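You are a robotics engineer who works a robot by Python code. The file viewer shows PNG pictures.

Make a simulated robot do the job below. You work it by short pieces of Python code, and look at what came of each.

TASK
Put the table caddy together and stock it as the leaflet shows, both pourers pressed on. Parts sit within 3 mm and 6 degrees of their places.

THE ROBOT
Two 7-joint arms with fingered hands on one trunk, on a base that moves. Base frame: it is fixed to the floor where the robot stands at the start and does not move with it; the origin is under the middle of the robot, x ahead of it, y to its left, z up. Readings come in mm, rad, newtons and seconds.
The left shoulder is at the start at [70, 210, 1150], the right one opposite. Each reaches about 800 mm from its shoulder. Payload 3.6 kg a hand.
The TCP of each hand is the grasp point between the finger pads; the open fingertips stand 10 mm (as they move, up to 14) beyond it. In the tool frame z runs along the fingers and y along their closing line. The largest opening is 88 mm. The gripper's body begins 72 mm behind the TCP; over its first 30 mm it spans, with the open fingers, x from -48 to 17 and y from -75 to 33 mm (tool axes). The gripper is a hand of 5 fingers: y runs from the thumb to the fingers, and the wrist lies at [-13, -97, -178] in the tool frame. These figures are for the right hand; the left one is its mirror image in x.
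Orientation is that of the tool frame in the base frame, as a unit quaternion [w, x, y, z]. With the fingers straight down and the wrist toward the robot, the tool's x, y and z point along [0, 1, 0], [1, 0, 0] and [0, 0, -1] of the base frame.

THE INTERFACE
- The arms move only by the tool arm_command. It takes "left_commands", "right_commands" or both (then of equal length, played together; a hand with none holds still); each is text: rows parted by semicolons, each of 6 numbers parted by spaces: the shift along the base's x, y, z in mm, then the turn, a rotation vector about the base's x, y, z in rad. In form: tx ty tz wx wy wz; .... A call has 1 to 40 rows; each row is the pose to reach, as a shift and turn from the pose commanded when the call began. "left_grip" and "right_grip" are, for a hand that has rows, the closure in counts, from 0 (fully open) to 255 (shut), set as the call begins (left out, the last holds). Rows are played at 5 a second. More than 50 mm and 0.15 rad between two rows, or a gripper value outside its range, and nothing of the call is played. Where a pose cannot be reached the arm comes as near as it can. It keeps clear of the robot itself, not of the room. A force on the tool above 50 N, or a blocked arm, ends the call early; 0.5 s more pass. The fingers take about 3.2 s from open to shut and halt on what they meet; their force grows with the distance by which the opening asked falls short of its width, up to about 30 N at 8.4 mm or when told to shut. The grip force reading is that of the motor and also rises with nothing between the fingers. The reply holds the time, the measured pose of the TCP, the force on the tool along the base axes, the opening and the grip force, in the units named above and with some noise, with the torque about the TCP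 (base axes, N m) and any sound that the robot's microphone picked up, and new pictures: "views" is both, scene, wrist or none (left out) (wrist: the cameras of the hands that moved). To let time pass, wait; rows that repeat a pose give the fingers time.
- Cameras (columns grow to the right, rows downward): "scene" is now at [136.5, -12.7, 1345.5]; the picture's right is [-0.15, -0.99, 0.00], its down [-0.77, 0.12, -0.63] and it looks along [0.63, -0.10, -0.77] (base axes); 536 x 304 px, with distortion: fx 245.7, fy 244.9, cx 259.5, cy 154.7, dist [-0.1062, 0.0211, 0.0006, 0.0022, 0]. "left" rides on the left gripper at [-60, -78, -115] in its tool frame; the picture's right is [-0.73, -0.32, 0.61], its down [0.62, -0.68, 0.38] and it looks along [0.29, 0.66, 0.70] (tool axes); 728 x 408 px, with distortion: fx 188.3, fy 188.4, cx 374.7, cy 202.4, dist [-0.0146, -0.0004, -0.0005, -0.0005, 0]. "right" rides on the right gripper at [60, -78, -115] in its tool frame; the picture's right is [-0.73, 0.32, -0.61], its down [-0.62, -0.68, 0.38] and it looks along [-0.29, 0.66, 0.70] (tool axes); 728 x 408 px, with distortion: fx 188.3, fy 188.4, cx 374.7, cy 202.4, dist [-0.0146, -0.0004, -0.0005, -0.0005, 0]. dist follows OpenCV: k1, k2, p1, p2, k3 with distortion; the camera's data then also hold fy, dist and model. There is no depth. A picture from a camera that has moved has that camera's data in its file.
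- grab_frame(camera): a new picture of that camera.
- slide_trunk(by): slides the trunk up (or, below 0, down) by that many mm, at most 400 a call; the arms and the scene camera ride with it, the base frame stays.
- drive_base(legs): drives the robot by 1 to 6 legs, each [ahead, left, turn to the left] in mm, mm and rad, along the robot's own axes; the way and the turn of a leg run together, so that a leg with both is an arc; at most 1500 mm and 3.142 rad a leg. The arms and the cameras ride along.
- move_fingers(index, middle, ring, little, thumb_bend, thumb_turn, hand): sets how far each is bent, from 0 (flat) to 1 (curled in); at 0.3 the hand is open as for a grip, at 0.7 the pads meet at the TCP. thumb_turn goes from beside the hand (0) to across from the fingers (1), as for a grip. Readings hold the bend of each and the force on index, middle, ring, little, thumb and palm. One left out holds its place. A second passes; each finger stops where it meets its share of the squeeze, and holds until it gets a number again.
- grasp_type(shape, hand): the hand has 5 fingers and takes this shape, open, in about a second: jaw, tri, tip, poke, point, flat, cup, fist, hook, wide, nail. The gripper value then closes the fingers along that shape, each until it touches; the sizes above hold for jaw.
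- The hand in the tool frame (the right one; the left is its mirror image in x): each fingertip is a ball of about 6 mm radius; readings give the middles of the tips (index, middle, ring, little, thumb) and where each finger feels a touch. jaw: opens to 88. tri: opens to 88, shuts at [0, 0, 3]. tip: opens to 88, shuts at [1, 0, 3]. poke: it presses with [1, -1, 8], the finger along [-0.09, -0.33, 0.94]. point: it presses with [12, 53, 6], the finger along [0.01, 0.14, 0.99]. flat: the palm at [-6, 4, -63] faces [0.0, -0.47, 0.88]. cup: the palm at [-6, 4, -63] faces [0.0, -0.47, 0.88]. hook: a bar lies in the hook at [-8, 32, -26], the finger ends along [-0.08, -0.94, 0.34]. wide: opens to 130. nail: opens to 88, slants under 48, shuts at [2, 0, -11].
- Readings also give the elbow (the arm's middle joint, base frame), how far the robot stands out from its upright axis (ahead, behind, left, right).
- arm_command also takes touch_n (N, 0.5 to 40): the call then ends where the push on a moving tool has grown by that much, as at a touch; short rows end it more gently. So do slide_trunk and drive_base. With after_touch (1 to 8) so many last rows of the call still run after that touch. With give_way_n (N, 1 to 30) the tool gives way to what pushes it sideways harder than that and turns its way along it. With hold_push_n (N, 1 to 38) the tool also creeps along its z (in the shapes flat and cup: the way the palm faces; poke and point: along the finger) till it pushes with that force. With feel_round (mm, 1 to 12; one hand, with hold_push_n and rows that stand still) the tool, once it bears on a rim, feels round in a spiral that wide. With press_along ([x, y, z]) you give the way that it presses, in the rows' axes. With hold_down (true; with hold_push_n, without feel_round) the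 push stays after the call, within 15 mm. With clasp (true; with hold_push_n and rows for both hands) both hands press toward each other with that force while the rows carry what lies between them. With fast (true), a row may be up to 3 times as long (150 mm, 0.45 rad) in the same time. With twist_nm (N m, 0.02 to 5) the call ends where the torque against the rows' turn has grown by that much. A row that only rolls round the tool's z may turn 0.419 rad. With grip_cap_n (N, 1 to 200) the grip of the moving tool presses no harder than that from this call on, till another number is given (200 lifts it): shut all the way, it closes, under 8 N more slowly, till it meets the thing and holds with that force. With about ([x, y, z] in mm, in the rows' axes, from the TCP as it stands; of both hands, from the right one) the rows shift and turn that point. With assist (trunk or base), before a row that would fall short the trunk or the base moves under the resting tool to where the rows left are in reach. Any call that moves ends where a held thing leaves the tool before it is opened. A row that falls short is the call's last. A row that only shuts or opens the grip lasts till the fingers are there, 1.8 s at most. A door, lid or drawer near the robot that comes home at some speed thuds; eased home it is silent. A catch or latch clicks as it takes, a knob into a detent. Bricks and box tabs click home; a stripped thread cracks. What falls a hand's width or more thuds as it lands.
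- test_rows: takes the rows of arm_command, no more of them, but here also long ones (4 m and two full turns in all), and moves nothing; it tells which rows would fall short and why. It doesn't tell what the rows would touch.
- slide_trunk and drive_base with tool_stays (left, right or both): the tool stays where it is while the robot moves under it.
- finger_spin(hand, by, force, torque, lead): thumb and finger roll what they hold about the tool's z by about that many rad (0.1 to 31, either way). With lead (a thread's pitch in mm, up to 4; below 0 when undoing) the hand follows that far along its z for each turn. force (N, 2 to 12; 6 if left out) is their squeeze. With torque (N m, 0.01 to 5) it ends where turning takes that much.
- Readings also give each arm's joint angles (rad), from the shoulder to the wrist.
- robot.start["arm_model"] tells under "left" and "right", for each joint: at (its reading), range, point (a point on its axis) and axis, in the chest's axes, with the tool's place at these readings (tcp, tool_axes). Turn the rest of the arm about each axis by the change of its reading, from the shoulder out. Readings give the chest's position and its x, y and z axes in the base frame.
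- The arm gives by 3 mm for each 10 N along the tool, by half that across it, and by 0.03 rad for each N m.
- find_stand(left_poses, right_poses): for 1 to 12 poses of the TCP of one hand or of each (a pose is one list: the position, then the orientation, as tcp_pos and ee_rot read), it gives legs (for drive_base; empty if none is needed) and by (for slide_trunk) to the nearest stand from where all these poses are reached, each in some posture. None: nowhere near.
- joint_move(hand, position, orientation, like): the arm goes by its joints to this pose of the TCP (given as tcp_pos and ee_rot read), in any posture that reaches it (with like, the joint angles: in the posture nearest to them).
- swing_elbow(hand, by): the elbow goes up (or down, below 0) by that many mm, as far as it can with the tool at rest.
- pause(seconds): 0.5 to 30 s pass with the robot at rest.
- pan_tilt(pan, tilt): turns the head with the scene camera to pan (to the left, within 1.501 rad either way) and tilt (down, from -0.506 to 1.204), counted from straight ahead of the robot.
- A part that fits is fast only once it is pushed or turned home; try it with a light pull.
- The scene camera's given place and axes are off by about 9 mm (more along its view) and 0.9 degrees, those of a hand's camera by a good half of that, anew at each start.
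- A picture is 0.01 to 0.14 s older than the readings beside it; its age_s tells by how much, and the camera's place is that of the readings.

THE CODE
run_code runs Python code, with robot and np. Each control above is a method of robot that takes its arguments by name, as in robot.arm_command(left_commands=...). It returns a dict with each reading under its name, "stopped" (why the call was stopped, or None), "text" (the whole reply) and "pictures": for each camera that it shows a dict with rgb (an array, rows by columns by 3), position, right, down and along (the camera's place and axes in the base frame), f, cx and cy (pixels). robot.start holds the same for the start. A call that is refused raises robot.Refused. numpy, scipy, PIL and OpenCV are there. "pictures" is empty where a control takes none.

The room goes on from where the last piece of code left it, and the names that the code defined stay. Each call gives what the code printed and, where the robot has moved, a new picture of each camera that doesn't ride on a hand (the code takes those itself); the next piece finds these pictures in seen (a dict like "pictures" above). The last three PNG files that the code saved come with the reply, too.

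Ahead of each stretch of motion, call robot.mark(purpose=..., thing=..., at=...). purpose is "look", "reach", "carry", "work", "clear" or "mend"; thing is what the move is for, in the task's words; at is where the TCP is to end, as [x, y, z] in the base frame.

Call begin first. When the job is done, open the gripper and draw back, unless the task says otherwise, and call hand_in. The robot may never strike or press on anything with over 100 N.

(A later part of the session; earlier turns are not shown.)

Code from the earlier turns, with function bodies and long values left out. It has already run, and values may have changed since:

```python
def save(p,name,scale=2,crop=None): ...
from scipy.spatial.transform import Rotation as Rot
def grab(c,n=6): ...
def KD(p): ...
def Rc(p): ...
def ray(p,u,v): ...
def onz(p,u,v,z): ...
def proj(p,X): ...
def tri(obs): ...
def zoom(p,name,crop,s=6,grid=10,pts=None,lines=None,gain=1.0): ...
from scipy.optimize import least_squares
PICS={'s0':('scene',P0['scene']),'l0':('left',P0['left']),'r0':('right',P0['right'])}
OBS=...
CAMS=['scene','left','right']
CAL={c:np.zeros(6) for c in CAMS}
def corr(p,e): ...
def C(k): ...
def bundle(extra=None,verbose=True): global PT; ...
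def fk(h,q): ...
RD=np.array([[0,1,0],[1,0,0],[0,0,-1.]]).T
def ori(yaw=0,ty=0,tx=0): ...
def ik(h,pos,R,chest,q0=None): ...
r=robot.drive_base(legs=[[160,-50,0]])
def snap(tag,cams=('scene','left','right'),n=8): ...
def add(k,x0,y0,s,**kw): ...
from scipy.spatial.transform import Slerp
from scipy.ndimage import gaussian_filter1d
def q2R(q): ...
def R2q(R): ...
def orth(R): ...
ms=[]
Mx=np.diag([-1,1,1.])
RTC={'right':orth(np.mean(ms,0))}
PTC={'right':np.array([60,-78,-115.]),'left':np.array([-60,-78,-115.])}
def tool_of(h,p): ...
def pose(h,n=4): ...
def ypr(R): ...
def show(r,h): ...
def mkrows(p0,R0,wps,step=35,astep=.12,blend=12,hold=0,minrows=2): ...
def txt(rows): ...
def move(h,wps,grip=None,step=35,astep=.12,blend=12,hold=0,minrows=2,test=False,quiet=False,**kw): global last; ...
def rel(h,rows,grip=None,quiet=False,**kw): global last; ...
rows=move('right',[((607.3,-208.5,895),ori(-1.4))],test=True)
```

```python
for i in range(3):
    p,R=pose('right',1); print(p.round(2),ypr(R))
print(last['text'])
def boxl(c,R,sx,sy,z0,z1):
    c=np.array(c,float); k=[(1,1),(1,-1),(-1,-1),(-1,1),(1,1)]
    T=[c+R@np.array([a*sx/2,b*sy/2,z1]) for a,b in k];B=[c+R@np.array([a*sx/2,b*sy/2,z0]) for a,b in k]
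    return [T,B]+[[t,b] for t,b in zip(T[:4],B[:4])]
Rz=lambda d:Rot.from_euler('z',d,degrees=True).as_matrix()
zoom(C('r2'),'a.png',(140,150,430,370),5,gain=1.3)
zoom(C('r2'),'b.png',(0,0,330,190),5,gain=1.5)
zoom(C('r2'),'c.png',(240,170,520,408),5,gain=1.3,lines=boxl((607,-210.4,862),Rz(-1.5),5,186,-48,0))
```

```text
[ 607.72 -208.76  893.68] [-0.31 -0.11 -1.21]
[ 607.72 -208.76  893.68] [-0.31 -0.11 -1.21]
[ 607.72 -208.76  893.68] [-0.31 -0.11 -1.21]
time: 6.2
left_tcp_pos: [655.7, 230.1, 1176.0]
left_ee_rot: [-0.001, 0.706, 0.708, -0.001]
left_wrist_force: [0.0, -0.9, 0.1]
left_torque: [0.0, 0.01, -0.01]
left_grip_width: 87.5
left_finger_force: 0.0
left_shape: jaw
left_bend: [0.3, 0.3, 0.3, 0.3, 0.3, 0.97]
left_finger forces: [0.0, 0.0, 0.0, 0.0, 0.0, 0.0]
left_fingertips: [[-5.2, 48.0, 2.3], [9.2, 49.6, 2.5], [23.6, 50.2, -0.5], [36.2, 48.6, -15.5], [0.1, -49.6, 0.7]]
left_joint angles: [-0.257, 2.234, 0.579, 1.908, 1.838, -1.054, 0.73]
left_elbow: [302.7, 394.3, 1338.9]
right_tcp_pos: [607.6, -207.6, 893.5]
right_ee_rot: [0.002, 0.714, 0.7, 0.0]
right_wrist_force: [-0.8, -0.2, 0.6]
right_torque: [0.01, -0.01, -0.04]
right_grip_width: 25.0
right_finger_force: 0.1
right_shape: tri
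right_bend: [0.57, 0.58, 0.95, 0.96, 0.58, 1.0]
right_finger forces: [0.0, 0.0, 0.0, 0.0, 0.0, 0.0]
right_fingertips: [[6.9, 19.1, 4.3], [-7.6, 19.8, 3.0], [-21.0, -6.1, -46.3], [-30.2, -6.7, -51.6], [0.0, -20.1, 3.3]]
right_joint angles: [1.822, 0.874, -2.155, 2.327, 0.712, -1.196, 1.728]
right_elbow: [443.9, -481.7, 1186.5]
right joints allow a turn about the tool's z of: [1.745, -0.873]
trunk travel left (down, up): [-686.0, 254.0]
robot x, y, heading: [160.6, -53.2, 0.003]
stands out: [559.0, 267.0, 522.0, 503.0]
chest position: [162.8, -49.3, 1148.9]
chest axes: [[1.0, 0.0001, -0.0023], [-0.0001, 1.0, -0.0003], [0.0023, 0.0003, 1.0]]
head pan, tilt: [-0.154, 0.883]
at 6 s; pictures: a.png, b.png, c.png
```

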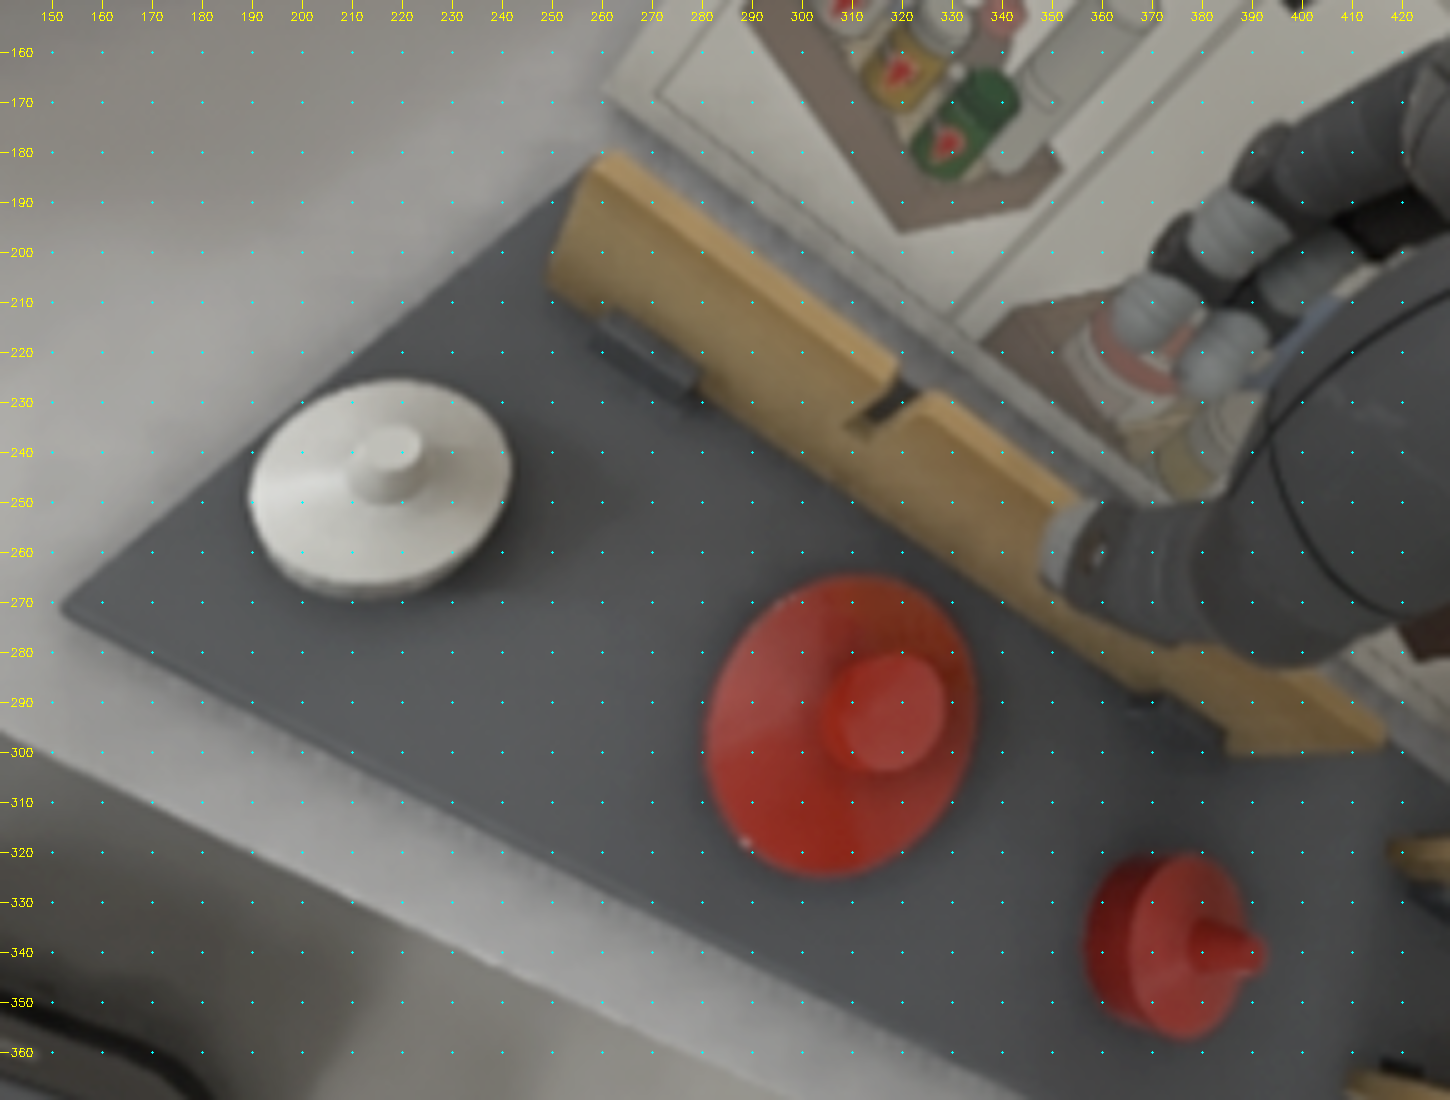

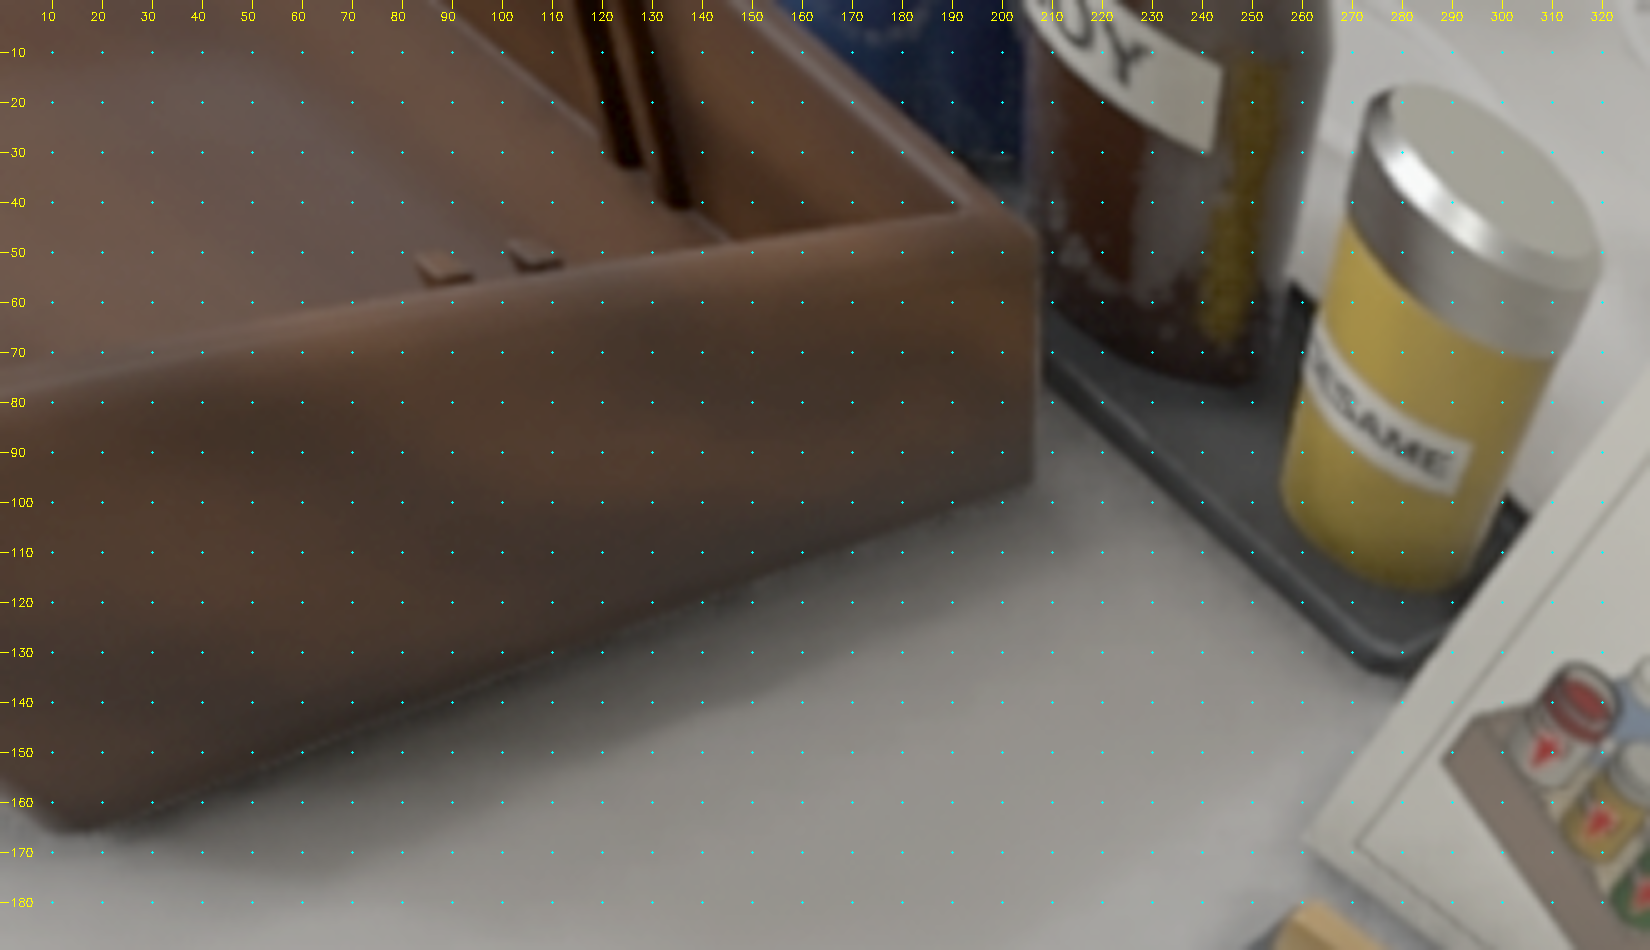

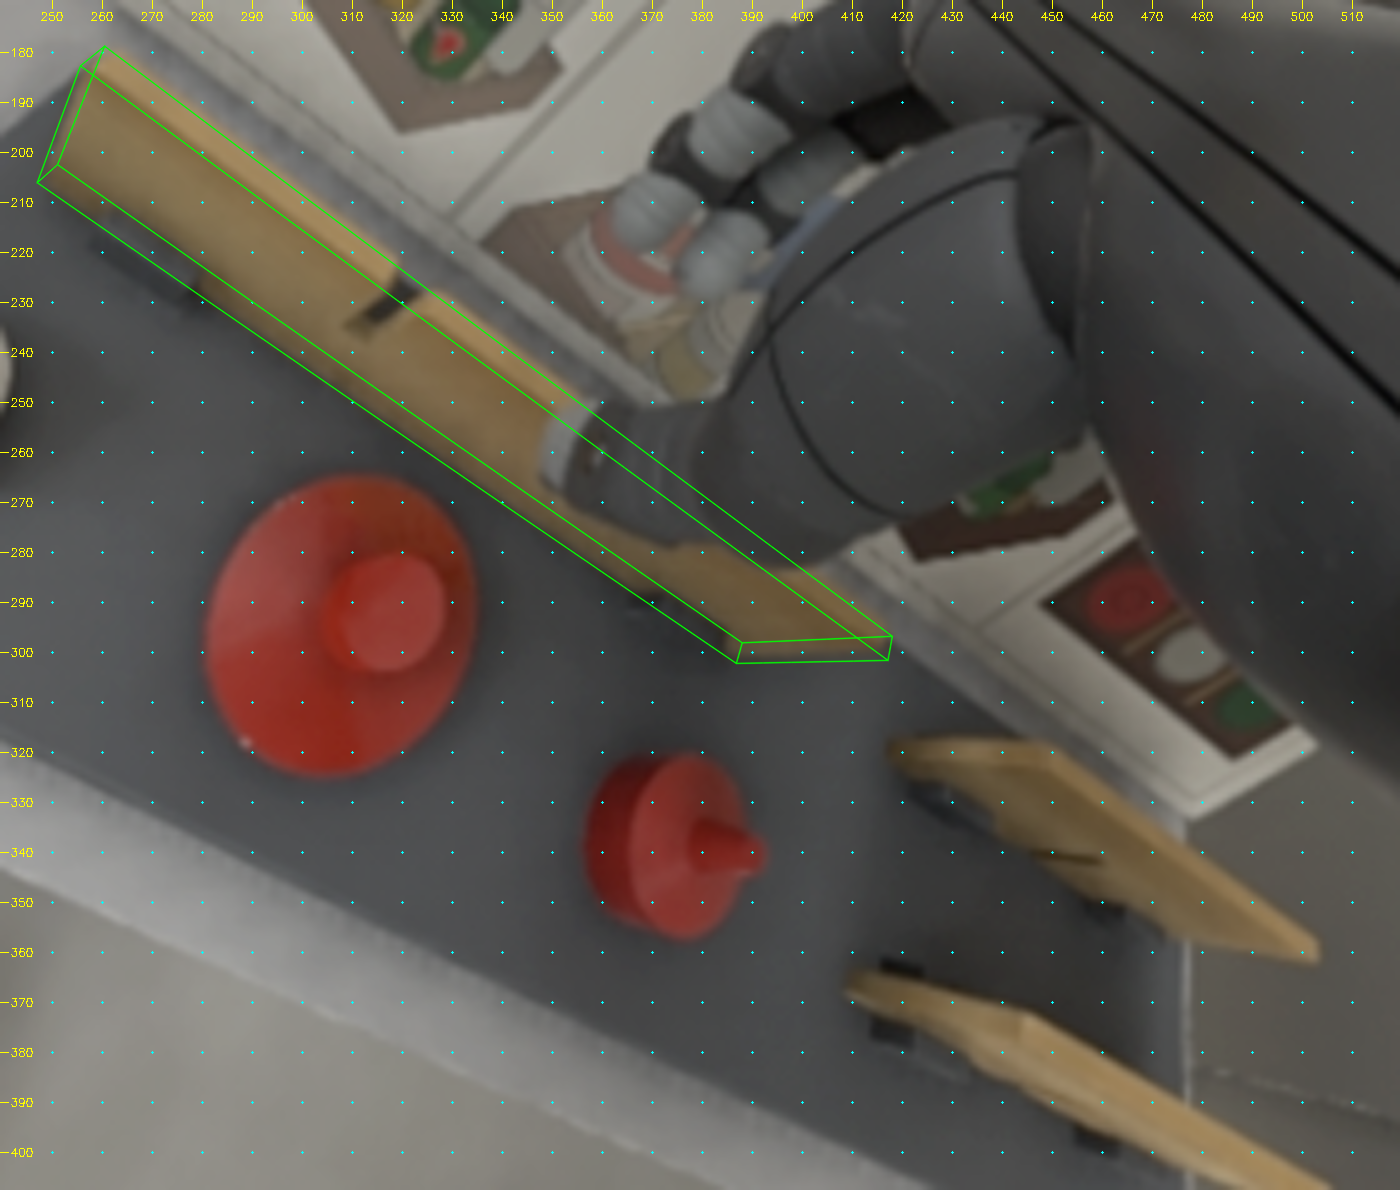

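```python
add('r2',140,150,5,wtip=(391,448),knob=(891,712),rtip=(1255,953),dL=(605,159),dR=(1383,741),dS1=(903,386),mNL=(58,608),lfBL=(598,92))
add('r2',0,0,5,ribRn=(442,268),ribRf=(535,254),ses=(1492,170))
add('r2',240,170,5,c1L=(1046,752),c1R=(1318,951),c2L=(1024,1027))
PE={}
def C(k): return corr(corr(PICS[k][1],CAL[PICS[k][0]]),PE.get(k,np.zeros(6)))
def bundle(extra=None,verbose=True):
    global PT
    names=sorted({n for k in OBS for n in OBS[k] if sum(n in OBS[j] for j in OBS)>1}); ks=list(OBS)
    X0=[tri([(C(k),*OBS[k][n]) for k in OBS if n in OBS[k]])[0] for n in names]
    sig={'scene':np.array([5,5,9,.009,.009,.009]),'left':np.array([2.5,2.5,4,.005,.005,.005])};sig['right']=sig['left']
    sp=np.array([.6,.6,.6,.0015,.0015,.0015]); o=18+6*len(ks)
    wt=lambda n:1.2 if (n[0] in 'bm' and n!='blue') or n in('lfBL','tray') else .35
    def res(x):
        cal={c:x[6*i:6*i+6] for i,c in enumerate(CAMS)}; X=dict(zip(names,x[o:].reshape(-1,3)))
        r=[cal[c]/sig[c] for c in CAMS]
        for j,k in enumerate(ks):
            e=x[18+6*j:24+6*j]; r.append(e/sp)
            q=corr(PICS[k][1],cal[PICS[k][0]]+e); ns=[n for n in OBS[k] if n in X]
            if ns: r.append(((proj(q,[X[n] for n in ns])-np.array([OBS[k][n] for n in ns]))/np.array([[wt(n)] for n in ns])).ravel())
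        if extra: r.append(np.ravel(extra(cal,X)))
        return np.concatenate(r)
    s=least_squares(res,np.concatenate([CAL[c] for c in CAMS]+[PE.get(k,np.zeros(6)) for k in ks]+X0),loss='soft_l1',f_scale=2,x_scale='jac',max_nfev=15)
    for i,c in enumerate(CAMS): CAL[c]=s.x[6*i:6*i+6]
    for j,k in enumerate(ks): PE[k]=s.x[18+6*j:24+6*j]
    PT=dict(zip(names,s.x[o:].reshape(-1,3)))
    sd=np.sqrt(np.diag(np.linalg.inv(s.jac.T@s.jac)))
    if verbose:
        for i,c in enumerate(CAMS): print(c,CAL[c].round(4),sd[6*i:6*i+6].round(4))
        for i,n in enumerate(names): print(n,PT[n].round(1),'maxres',round(max(np.abs(proj(C(k),PT[n])[0]-OBS[k][n]).max() for k in OBS if n in OBS[k]),1))
bundle()
c=(PT['dL']+PT['dR'])/2; d=PT['dL']-PT['dR']; yaw=-np.degrees(np.arctan2(d[0],d[1])); print(c,yaw,np.linalg.norm(d))
if np.linalg.norm(c-[607,-210.4,862])<4:
    robot.mark(purpose="reach",thing="long divider",at=[c[0],c[1],c[2]-11])
    move('right',[((c[0]+.2,c[1],c[2]-11),ori(yaw))],step=20)
    rel('right',[[0,0,0]]*2,grip=255)
    snap('3',('right',))
    zoom(C('r3'),'a.png',(180,100,480,360),5,gain=1.3,lines=boxl(c,Rz(yaw),5,184,-46,0))
```

```text
scene [-6.4543  6.9512 15.5461 -0.0025 -0.0086 -0.0096] [2.5982 2.8795 2.8308 0.0041 0.0034 0.0032]
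left [-0.7039 -0.6653 -1.5795 -0.003  -0.0011  0.0051] [2.0391 2.0156 2.8044 0.0035 0.0036 0.0031]
right [ 1.446   0.5987  0.3733  0.0014 -0.0006 -0.0008] [2.0563 1.9785 2.7182 0.0029 0.0027 0.0029]
bFL [688.2 195.3 858. ] maxres 0.7
bFR [685.3  -6.7 857.7] maxres 1.2
bNL [551.  196.3 859. ] maxres 1.2
bNLb [551.4 196.7 803.9] maxres 0.5
bNR [548.5  -4.1 859.9] maxres 1.8
bNRb [548.2  -5.4 807.1] maxres 1.0
blue [753.1  85.  925. ] maxres 0.6
c1L [ 603.  -357.1  861.6] maxres 0.3
c1R [ 599.3 -478.6  861.6] maxres 0.8
c2L [ 553.4 -355.4  861.5] maxres 0.5
c2R [ 549.3 -478.8  860.2] maxres 0.1
chili [752.6 157.9 888.6] maxres 0.4
dL [ 611.2 -117.6  858.1] maxres 0.4
dR [ 605.  -303.3  858.9] maxres 0.5
dS1 [ 608.4 -177.   858.6] maxres 1.3
dS2 [ 606.4 -241.5  862.5] maxres 0.3
green [760.4 215.6 900.9] maxres 1.1
knob [ 568.  -209.1  837.5] maxres 0.2
lfBL [651.1 -96.8 806. ] maxres 1.2
lfTL [ 799.1 -100.9 1067.9] maxres 0.3
mFL [ 637.3 -106.4  807.9] maxres 1.4
mNL [ 533.3 -103.4  806.2] maxres 0.4
mNR [ 521.9 -501.1  809.8] maxres 0.8
ribLf [624.4 186.2 860.3] maxres 0.1
ribLn [614.5 186.5 860.6] maxres 0.1
ribRf [621.7   3.3 858.9] maxres 0.3
ribRn [612.1   3.4 859. ] maxres 0.5
rtip [ 560.1 -290.4  848.1] maxres 0.9
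ses [740.1 -47.9 899.8] maxres 0.6
soy [745.8  18.7 924.6] maxres 0.5
steel [ 763.8  274.4 1038.5] maxres 0.3
tray [730.3 311.5 816. ] maxres 0.8
wtip [ 563.5 -124.7  846.2] maxres 1.4
[ 608.09212934 -210.43751042  858.51976798] -1.923758766089654 185.77777507775474
t 7.6 stopped: None
   tcp_pos [608.4, -209.9, 849.1]
   wrist_force [0.0, 0.0, 0.0]
   torque [0.02, 0.02, 0.01]
   grip_width 25.0
   finger_force 0.1
   finger forces [0.1, 0.0, 0.1, 0.0, 0.0, 0.0]
   fingertips [[6.9, 19.1, 4.3], [-7.6, 19.8, 3.0], [-21.0, -6.1, -46.3], [-30.2, -6.7, -51.6], [0.0, -20.1, 3.3]]
   joint angles [1.703, 0.846, -2.194, 2.271, 0.569, -1.171, 1.806]
   ypr [ 0.25 -0.24 -2.11] chest [162.9, -49.2, 1148.8]
  >> right joints allow a turn about the tool's z of: [1.571, -0.873]
t 9.6 stopped: None
   tcp_pos [608.4, -209.6, 849.1]
   wrist_force [0.0, -0.1, 0.2]
   torque [0.01, -0.02, -0.01]
   grip_width 0.0
   finger_force 29.6
   finger forces [15.9, 14.0, 0.1, 0.0, 29.4, 0.1]
   fingertips [[7.7, 3.8, 3.7], [-7.8, 5.4, 2.7], [-21.5, -6.4, -51.1], [-30.6, -7.3, -57.2], [-0.1, -7.2, 2.7]]
   joint angles [1.703, 0.846, -2.194, 2.271, 0.569, -1.171, 1.808]
   ypr [ 0.25 -0.24 -2.11] chest [163.0, -49.2, 1148.8]
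  >> right_mean force: [0.25, -0.07, 0.15]
  >> right_touch: [[8.0, 1.1, 4.5], [-7.9, 2.1, 3.7], -, -, [0.3, -3.5, 1.4]]
  >> right joints allow a turn about the tool's z of: [1.571, -0.873]
at 10 s; pictures: scene, a.png
```

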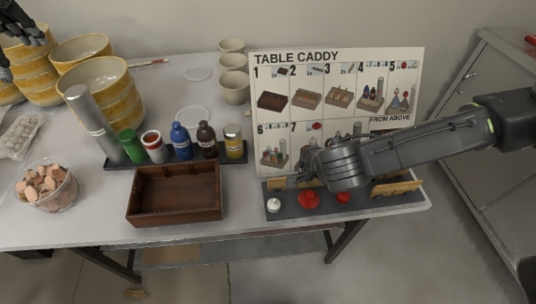

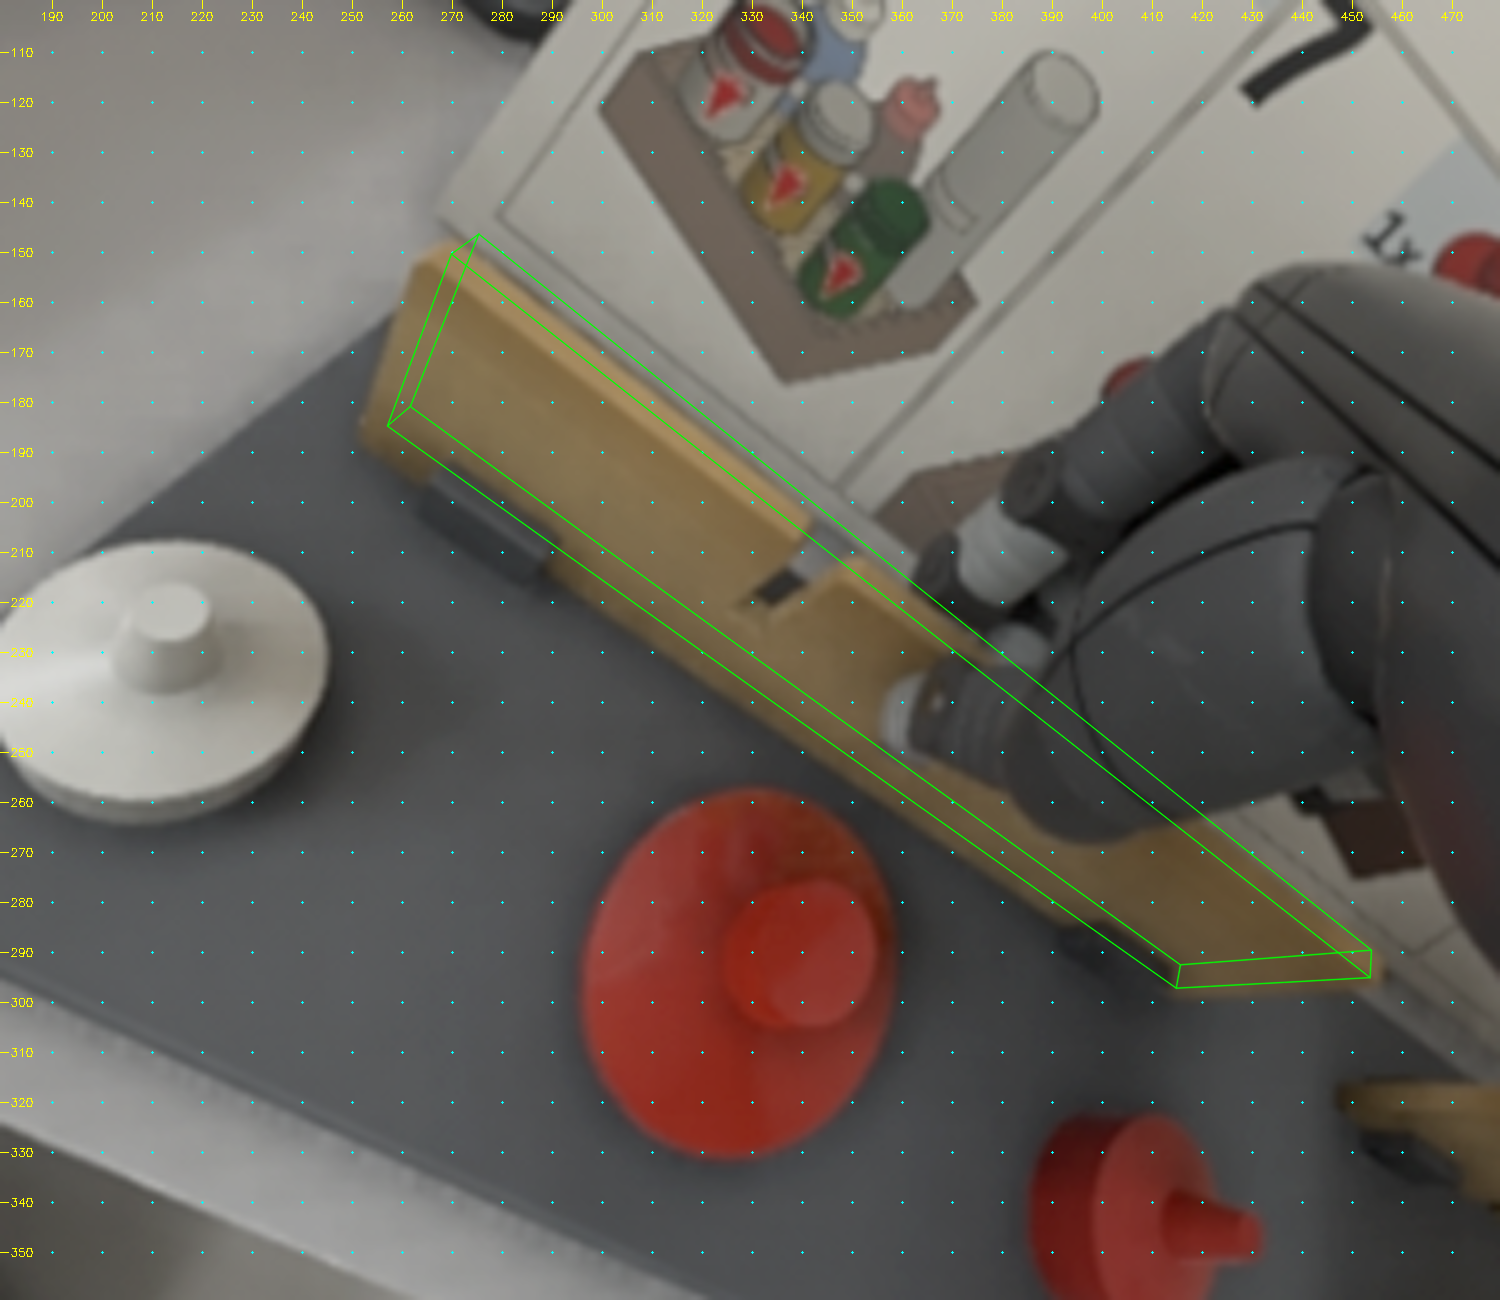

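```python
robot.mark(purpose="carry",thing="long divider",at=[619,95,848])
p,R=pose('right')
wps=[((p[0],p[1],935),R),((619,60,935),ori(-1.5)),((619,95,908),ori(-1.5))]
move('right',wps,test=True)
move('right',wps,step=32,blend=15)
snap('4')
save(PICS['r4'][1],'a.png',2); zoom(C('l4'),'b.png',(470,150,728,335),6,gain=1.4); zoom(C('s4'),'c.png',(100,110,255,235),8,gain=1.3)
```

```text
14 every row is in reach
right fingertips at the last pose, as now bent (base frame): [[624.0, 102.0, 905.0], [624.0, 86.0, 906.0], [613.0, 73.0, 960.0], [612.0, 64.0, 966.0], [612.0, 94.0, 907.0]]
t 13.9 stopped: None
   tcp_pos [617.7, 94.5, 908.2]
   wrist_force [-0.2, 0.3, -0.1]
   torque [-0.05, -0.02, -0.01]
   grip_width 0.0
   finger_force 29.7
   finger forces [16.6, 12.5, 0.0, 0.0, 29.0, 0.0]
   fingertips [[7.0, 4.0, 4.5], [-7.8, 5.4, 2.7], [-21.1, -4.0, -54.6], [-31.1, -4.5, -58.9], [-0.1, -7.2, 2.7]]
   joint angles [1.691, -0.112, -1.869, 1.641, 1.025, -1.417, 1.901]
   ypr [ 0.   -0.16 -1.3 ] chest [162.3, -46.5, 1149.6]
  >> right_touch: [[6.7, 1.0, 3.6], [-8.1, 2.1, 2.8], -, -, [-0.3, -2.6, 2.7]]
  >> right joints allow a turn about the tool's z of: [0.524, -2.618]
at 14 s; pictures: scene, a.png, b.png, c.png
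```

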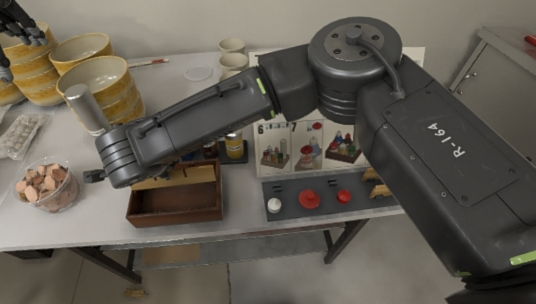

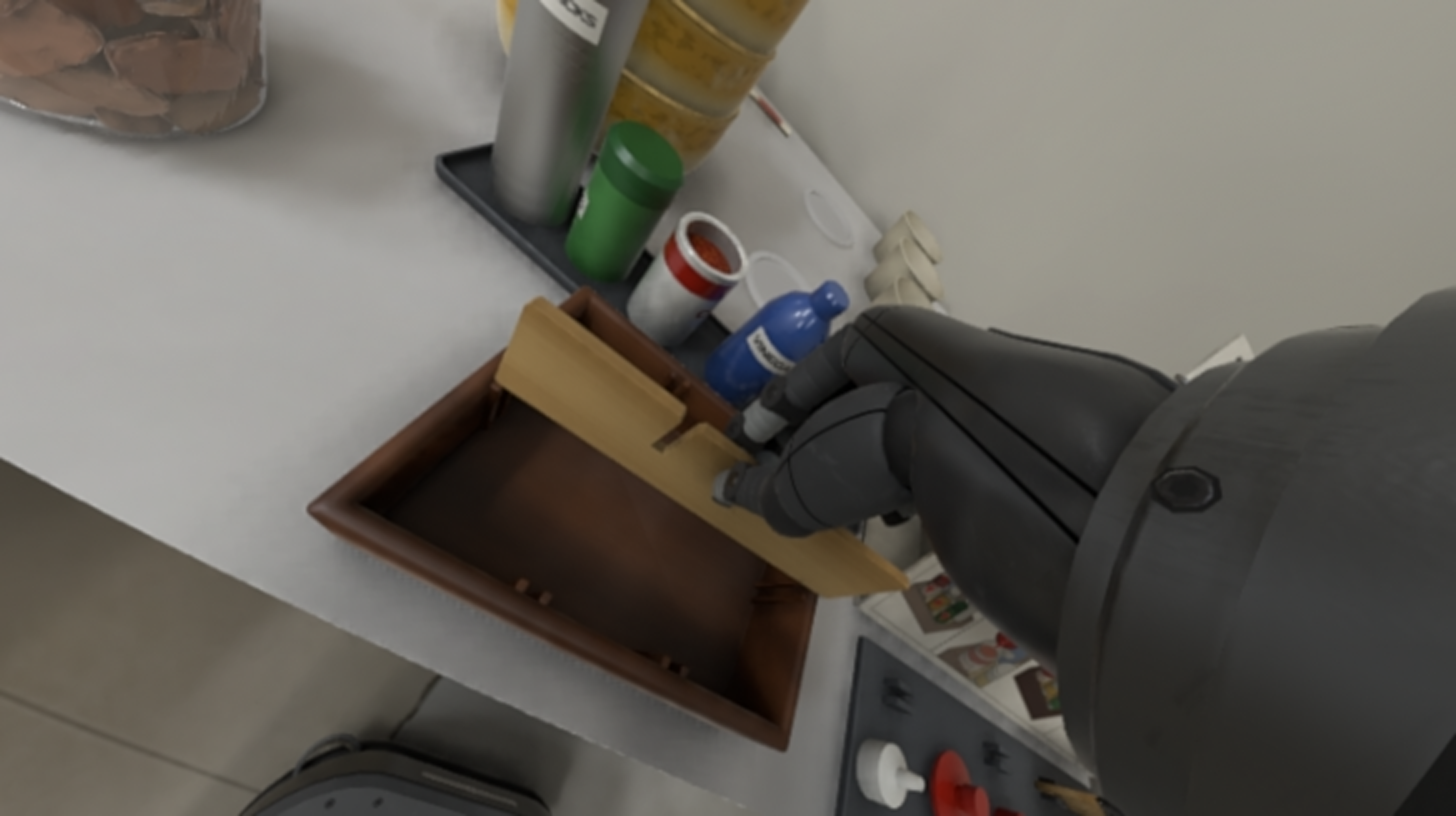

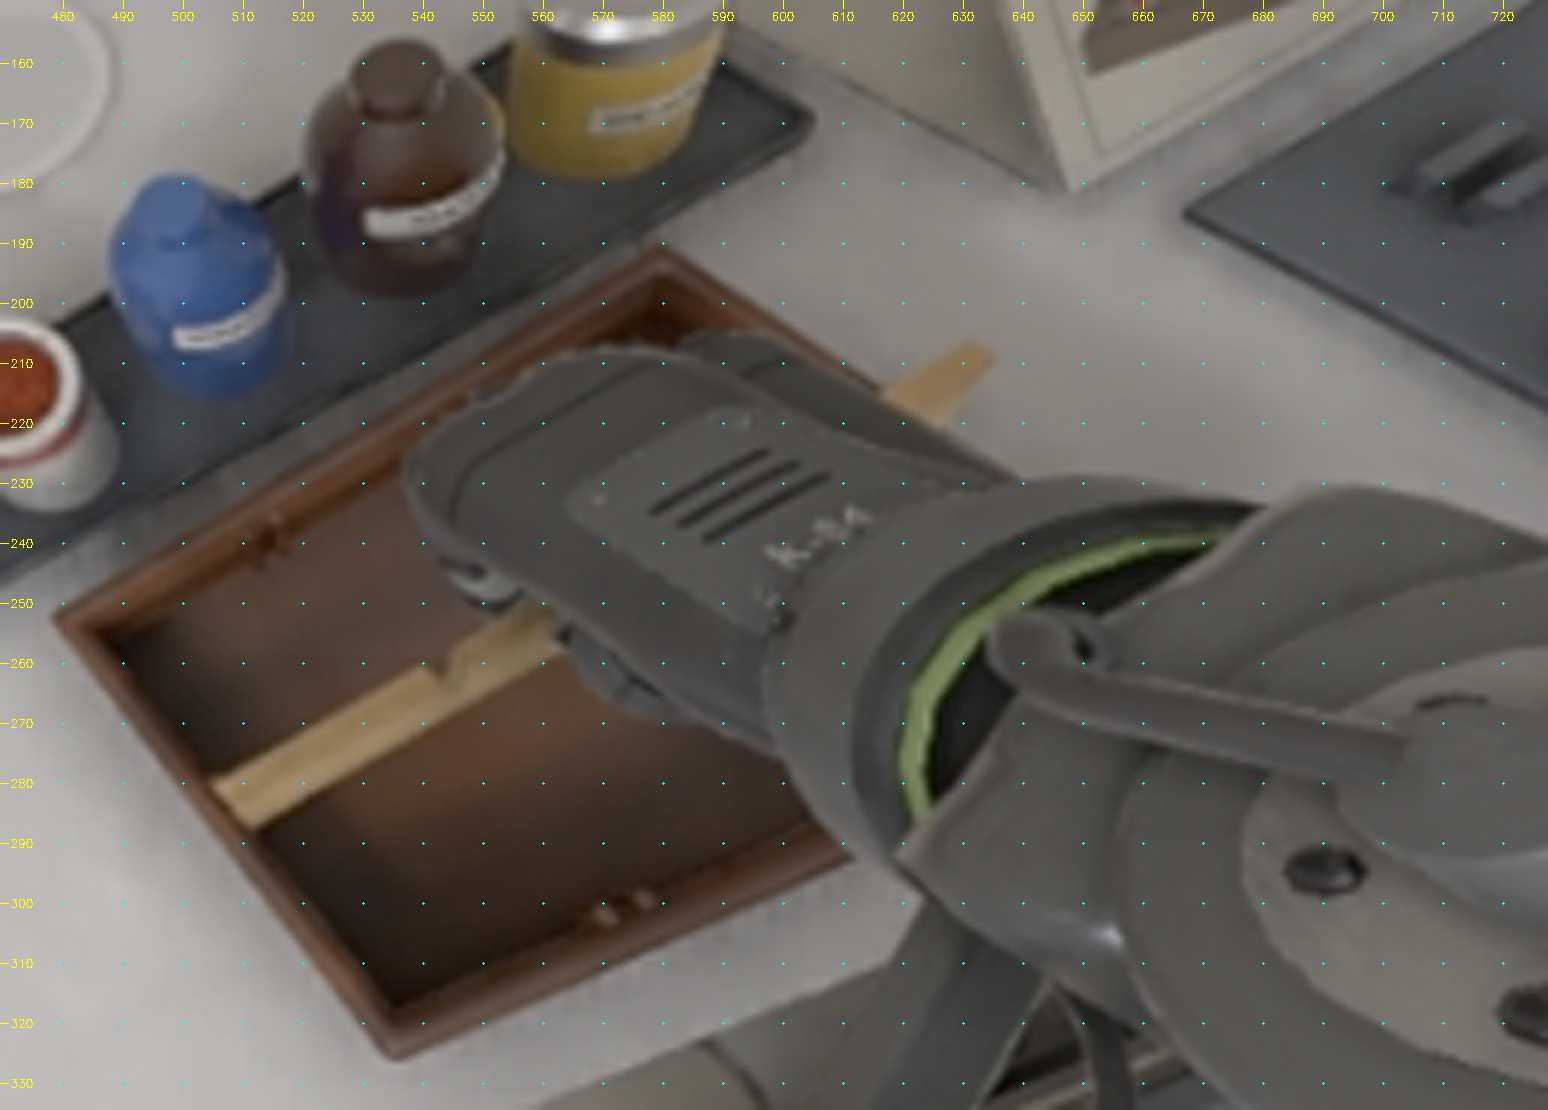

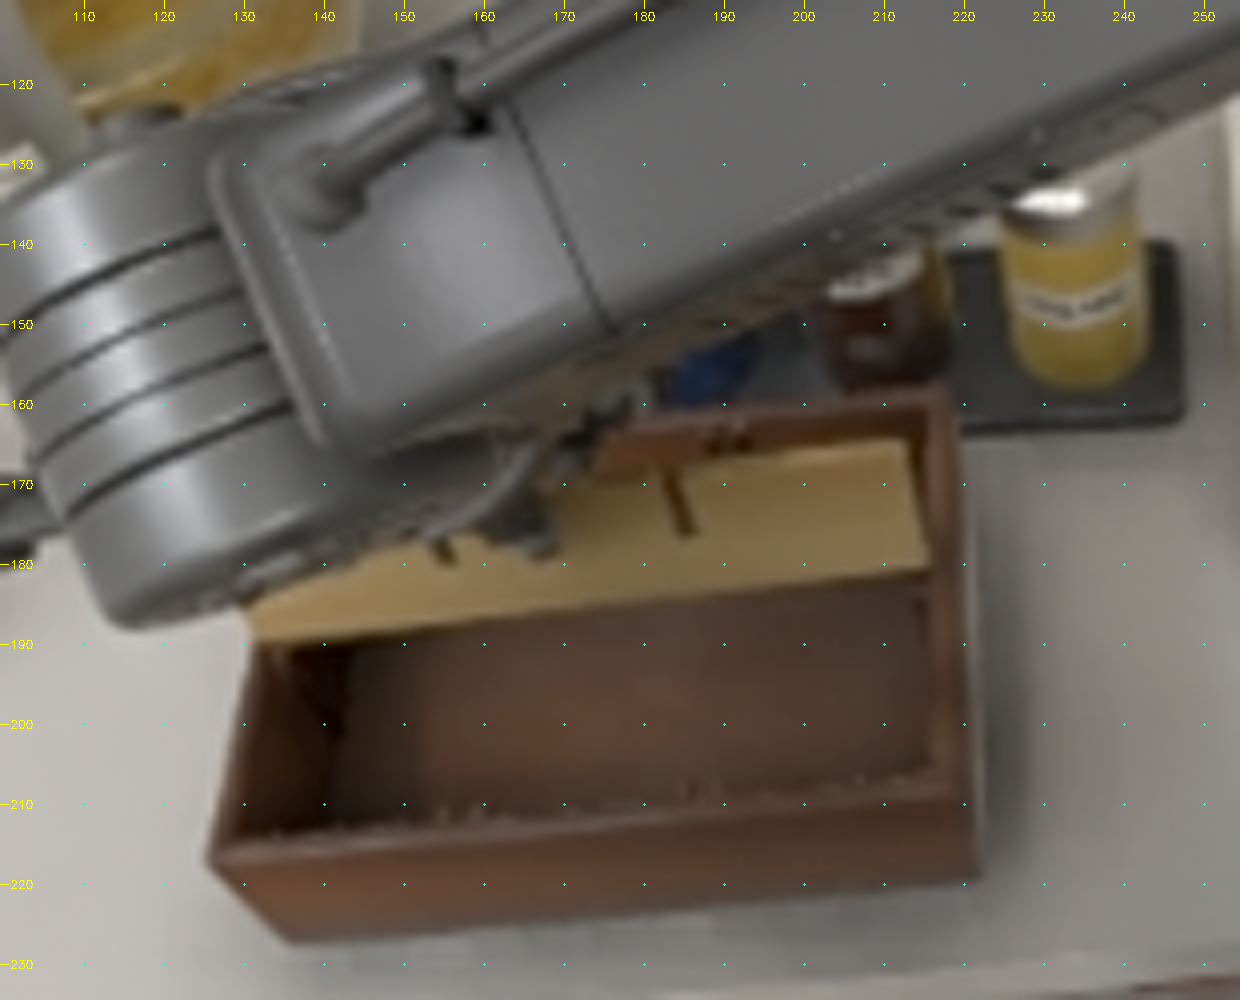

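```python
zoom(C('r4'),'a.png',(140,130,480,390),5,gain=1.7)
zoom(C('r4'),'b.png',(200,40,440,220),6,gain=1.5)
zoom(C('r4'),'c.png',(320,250,520,408),8,gain=1.9)
```

```text
at 14 s; pictures: a.png, b.png, c.png
```

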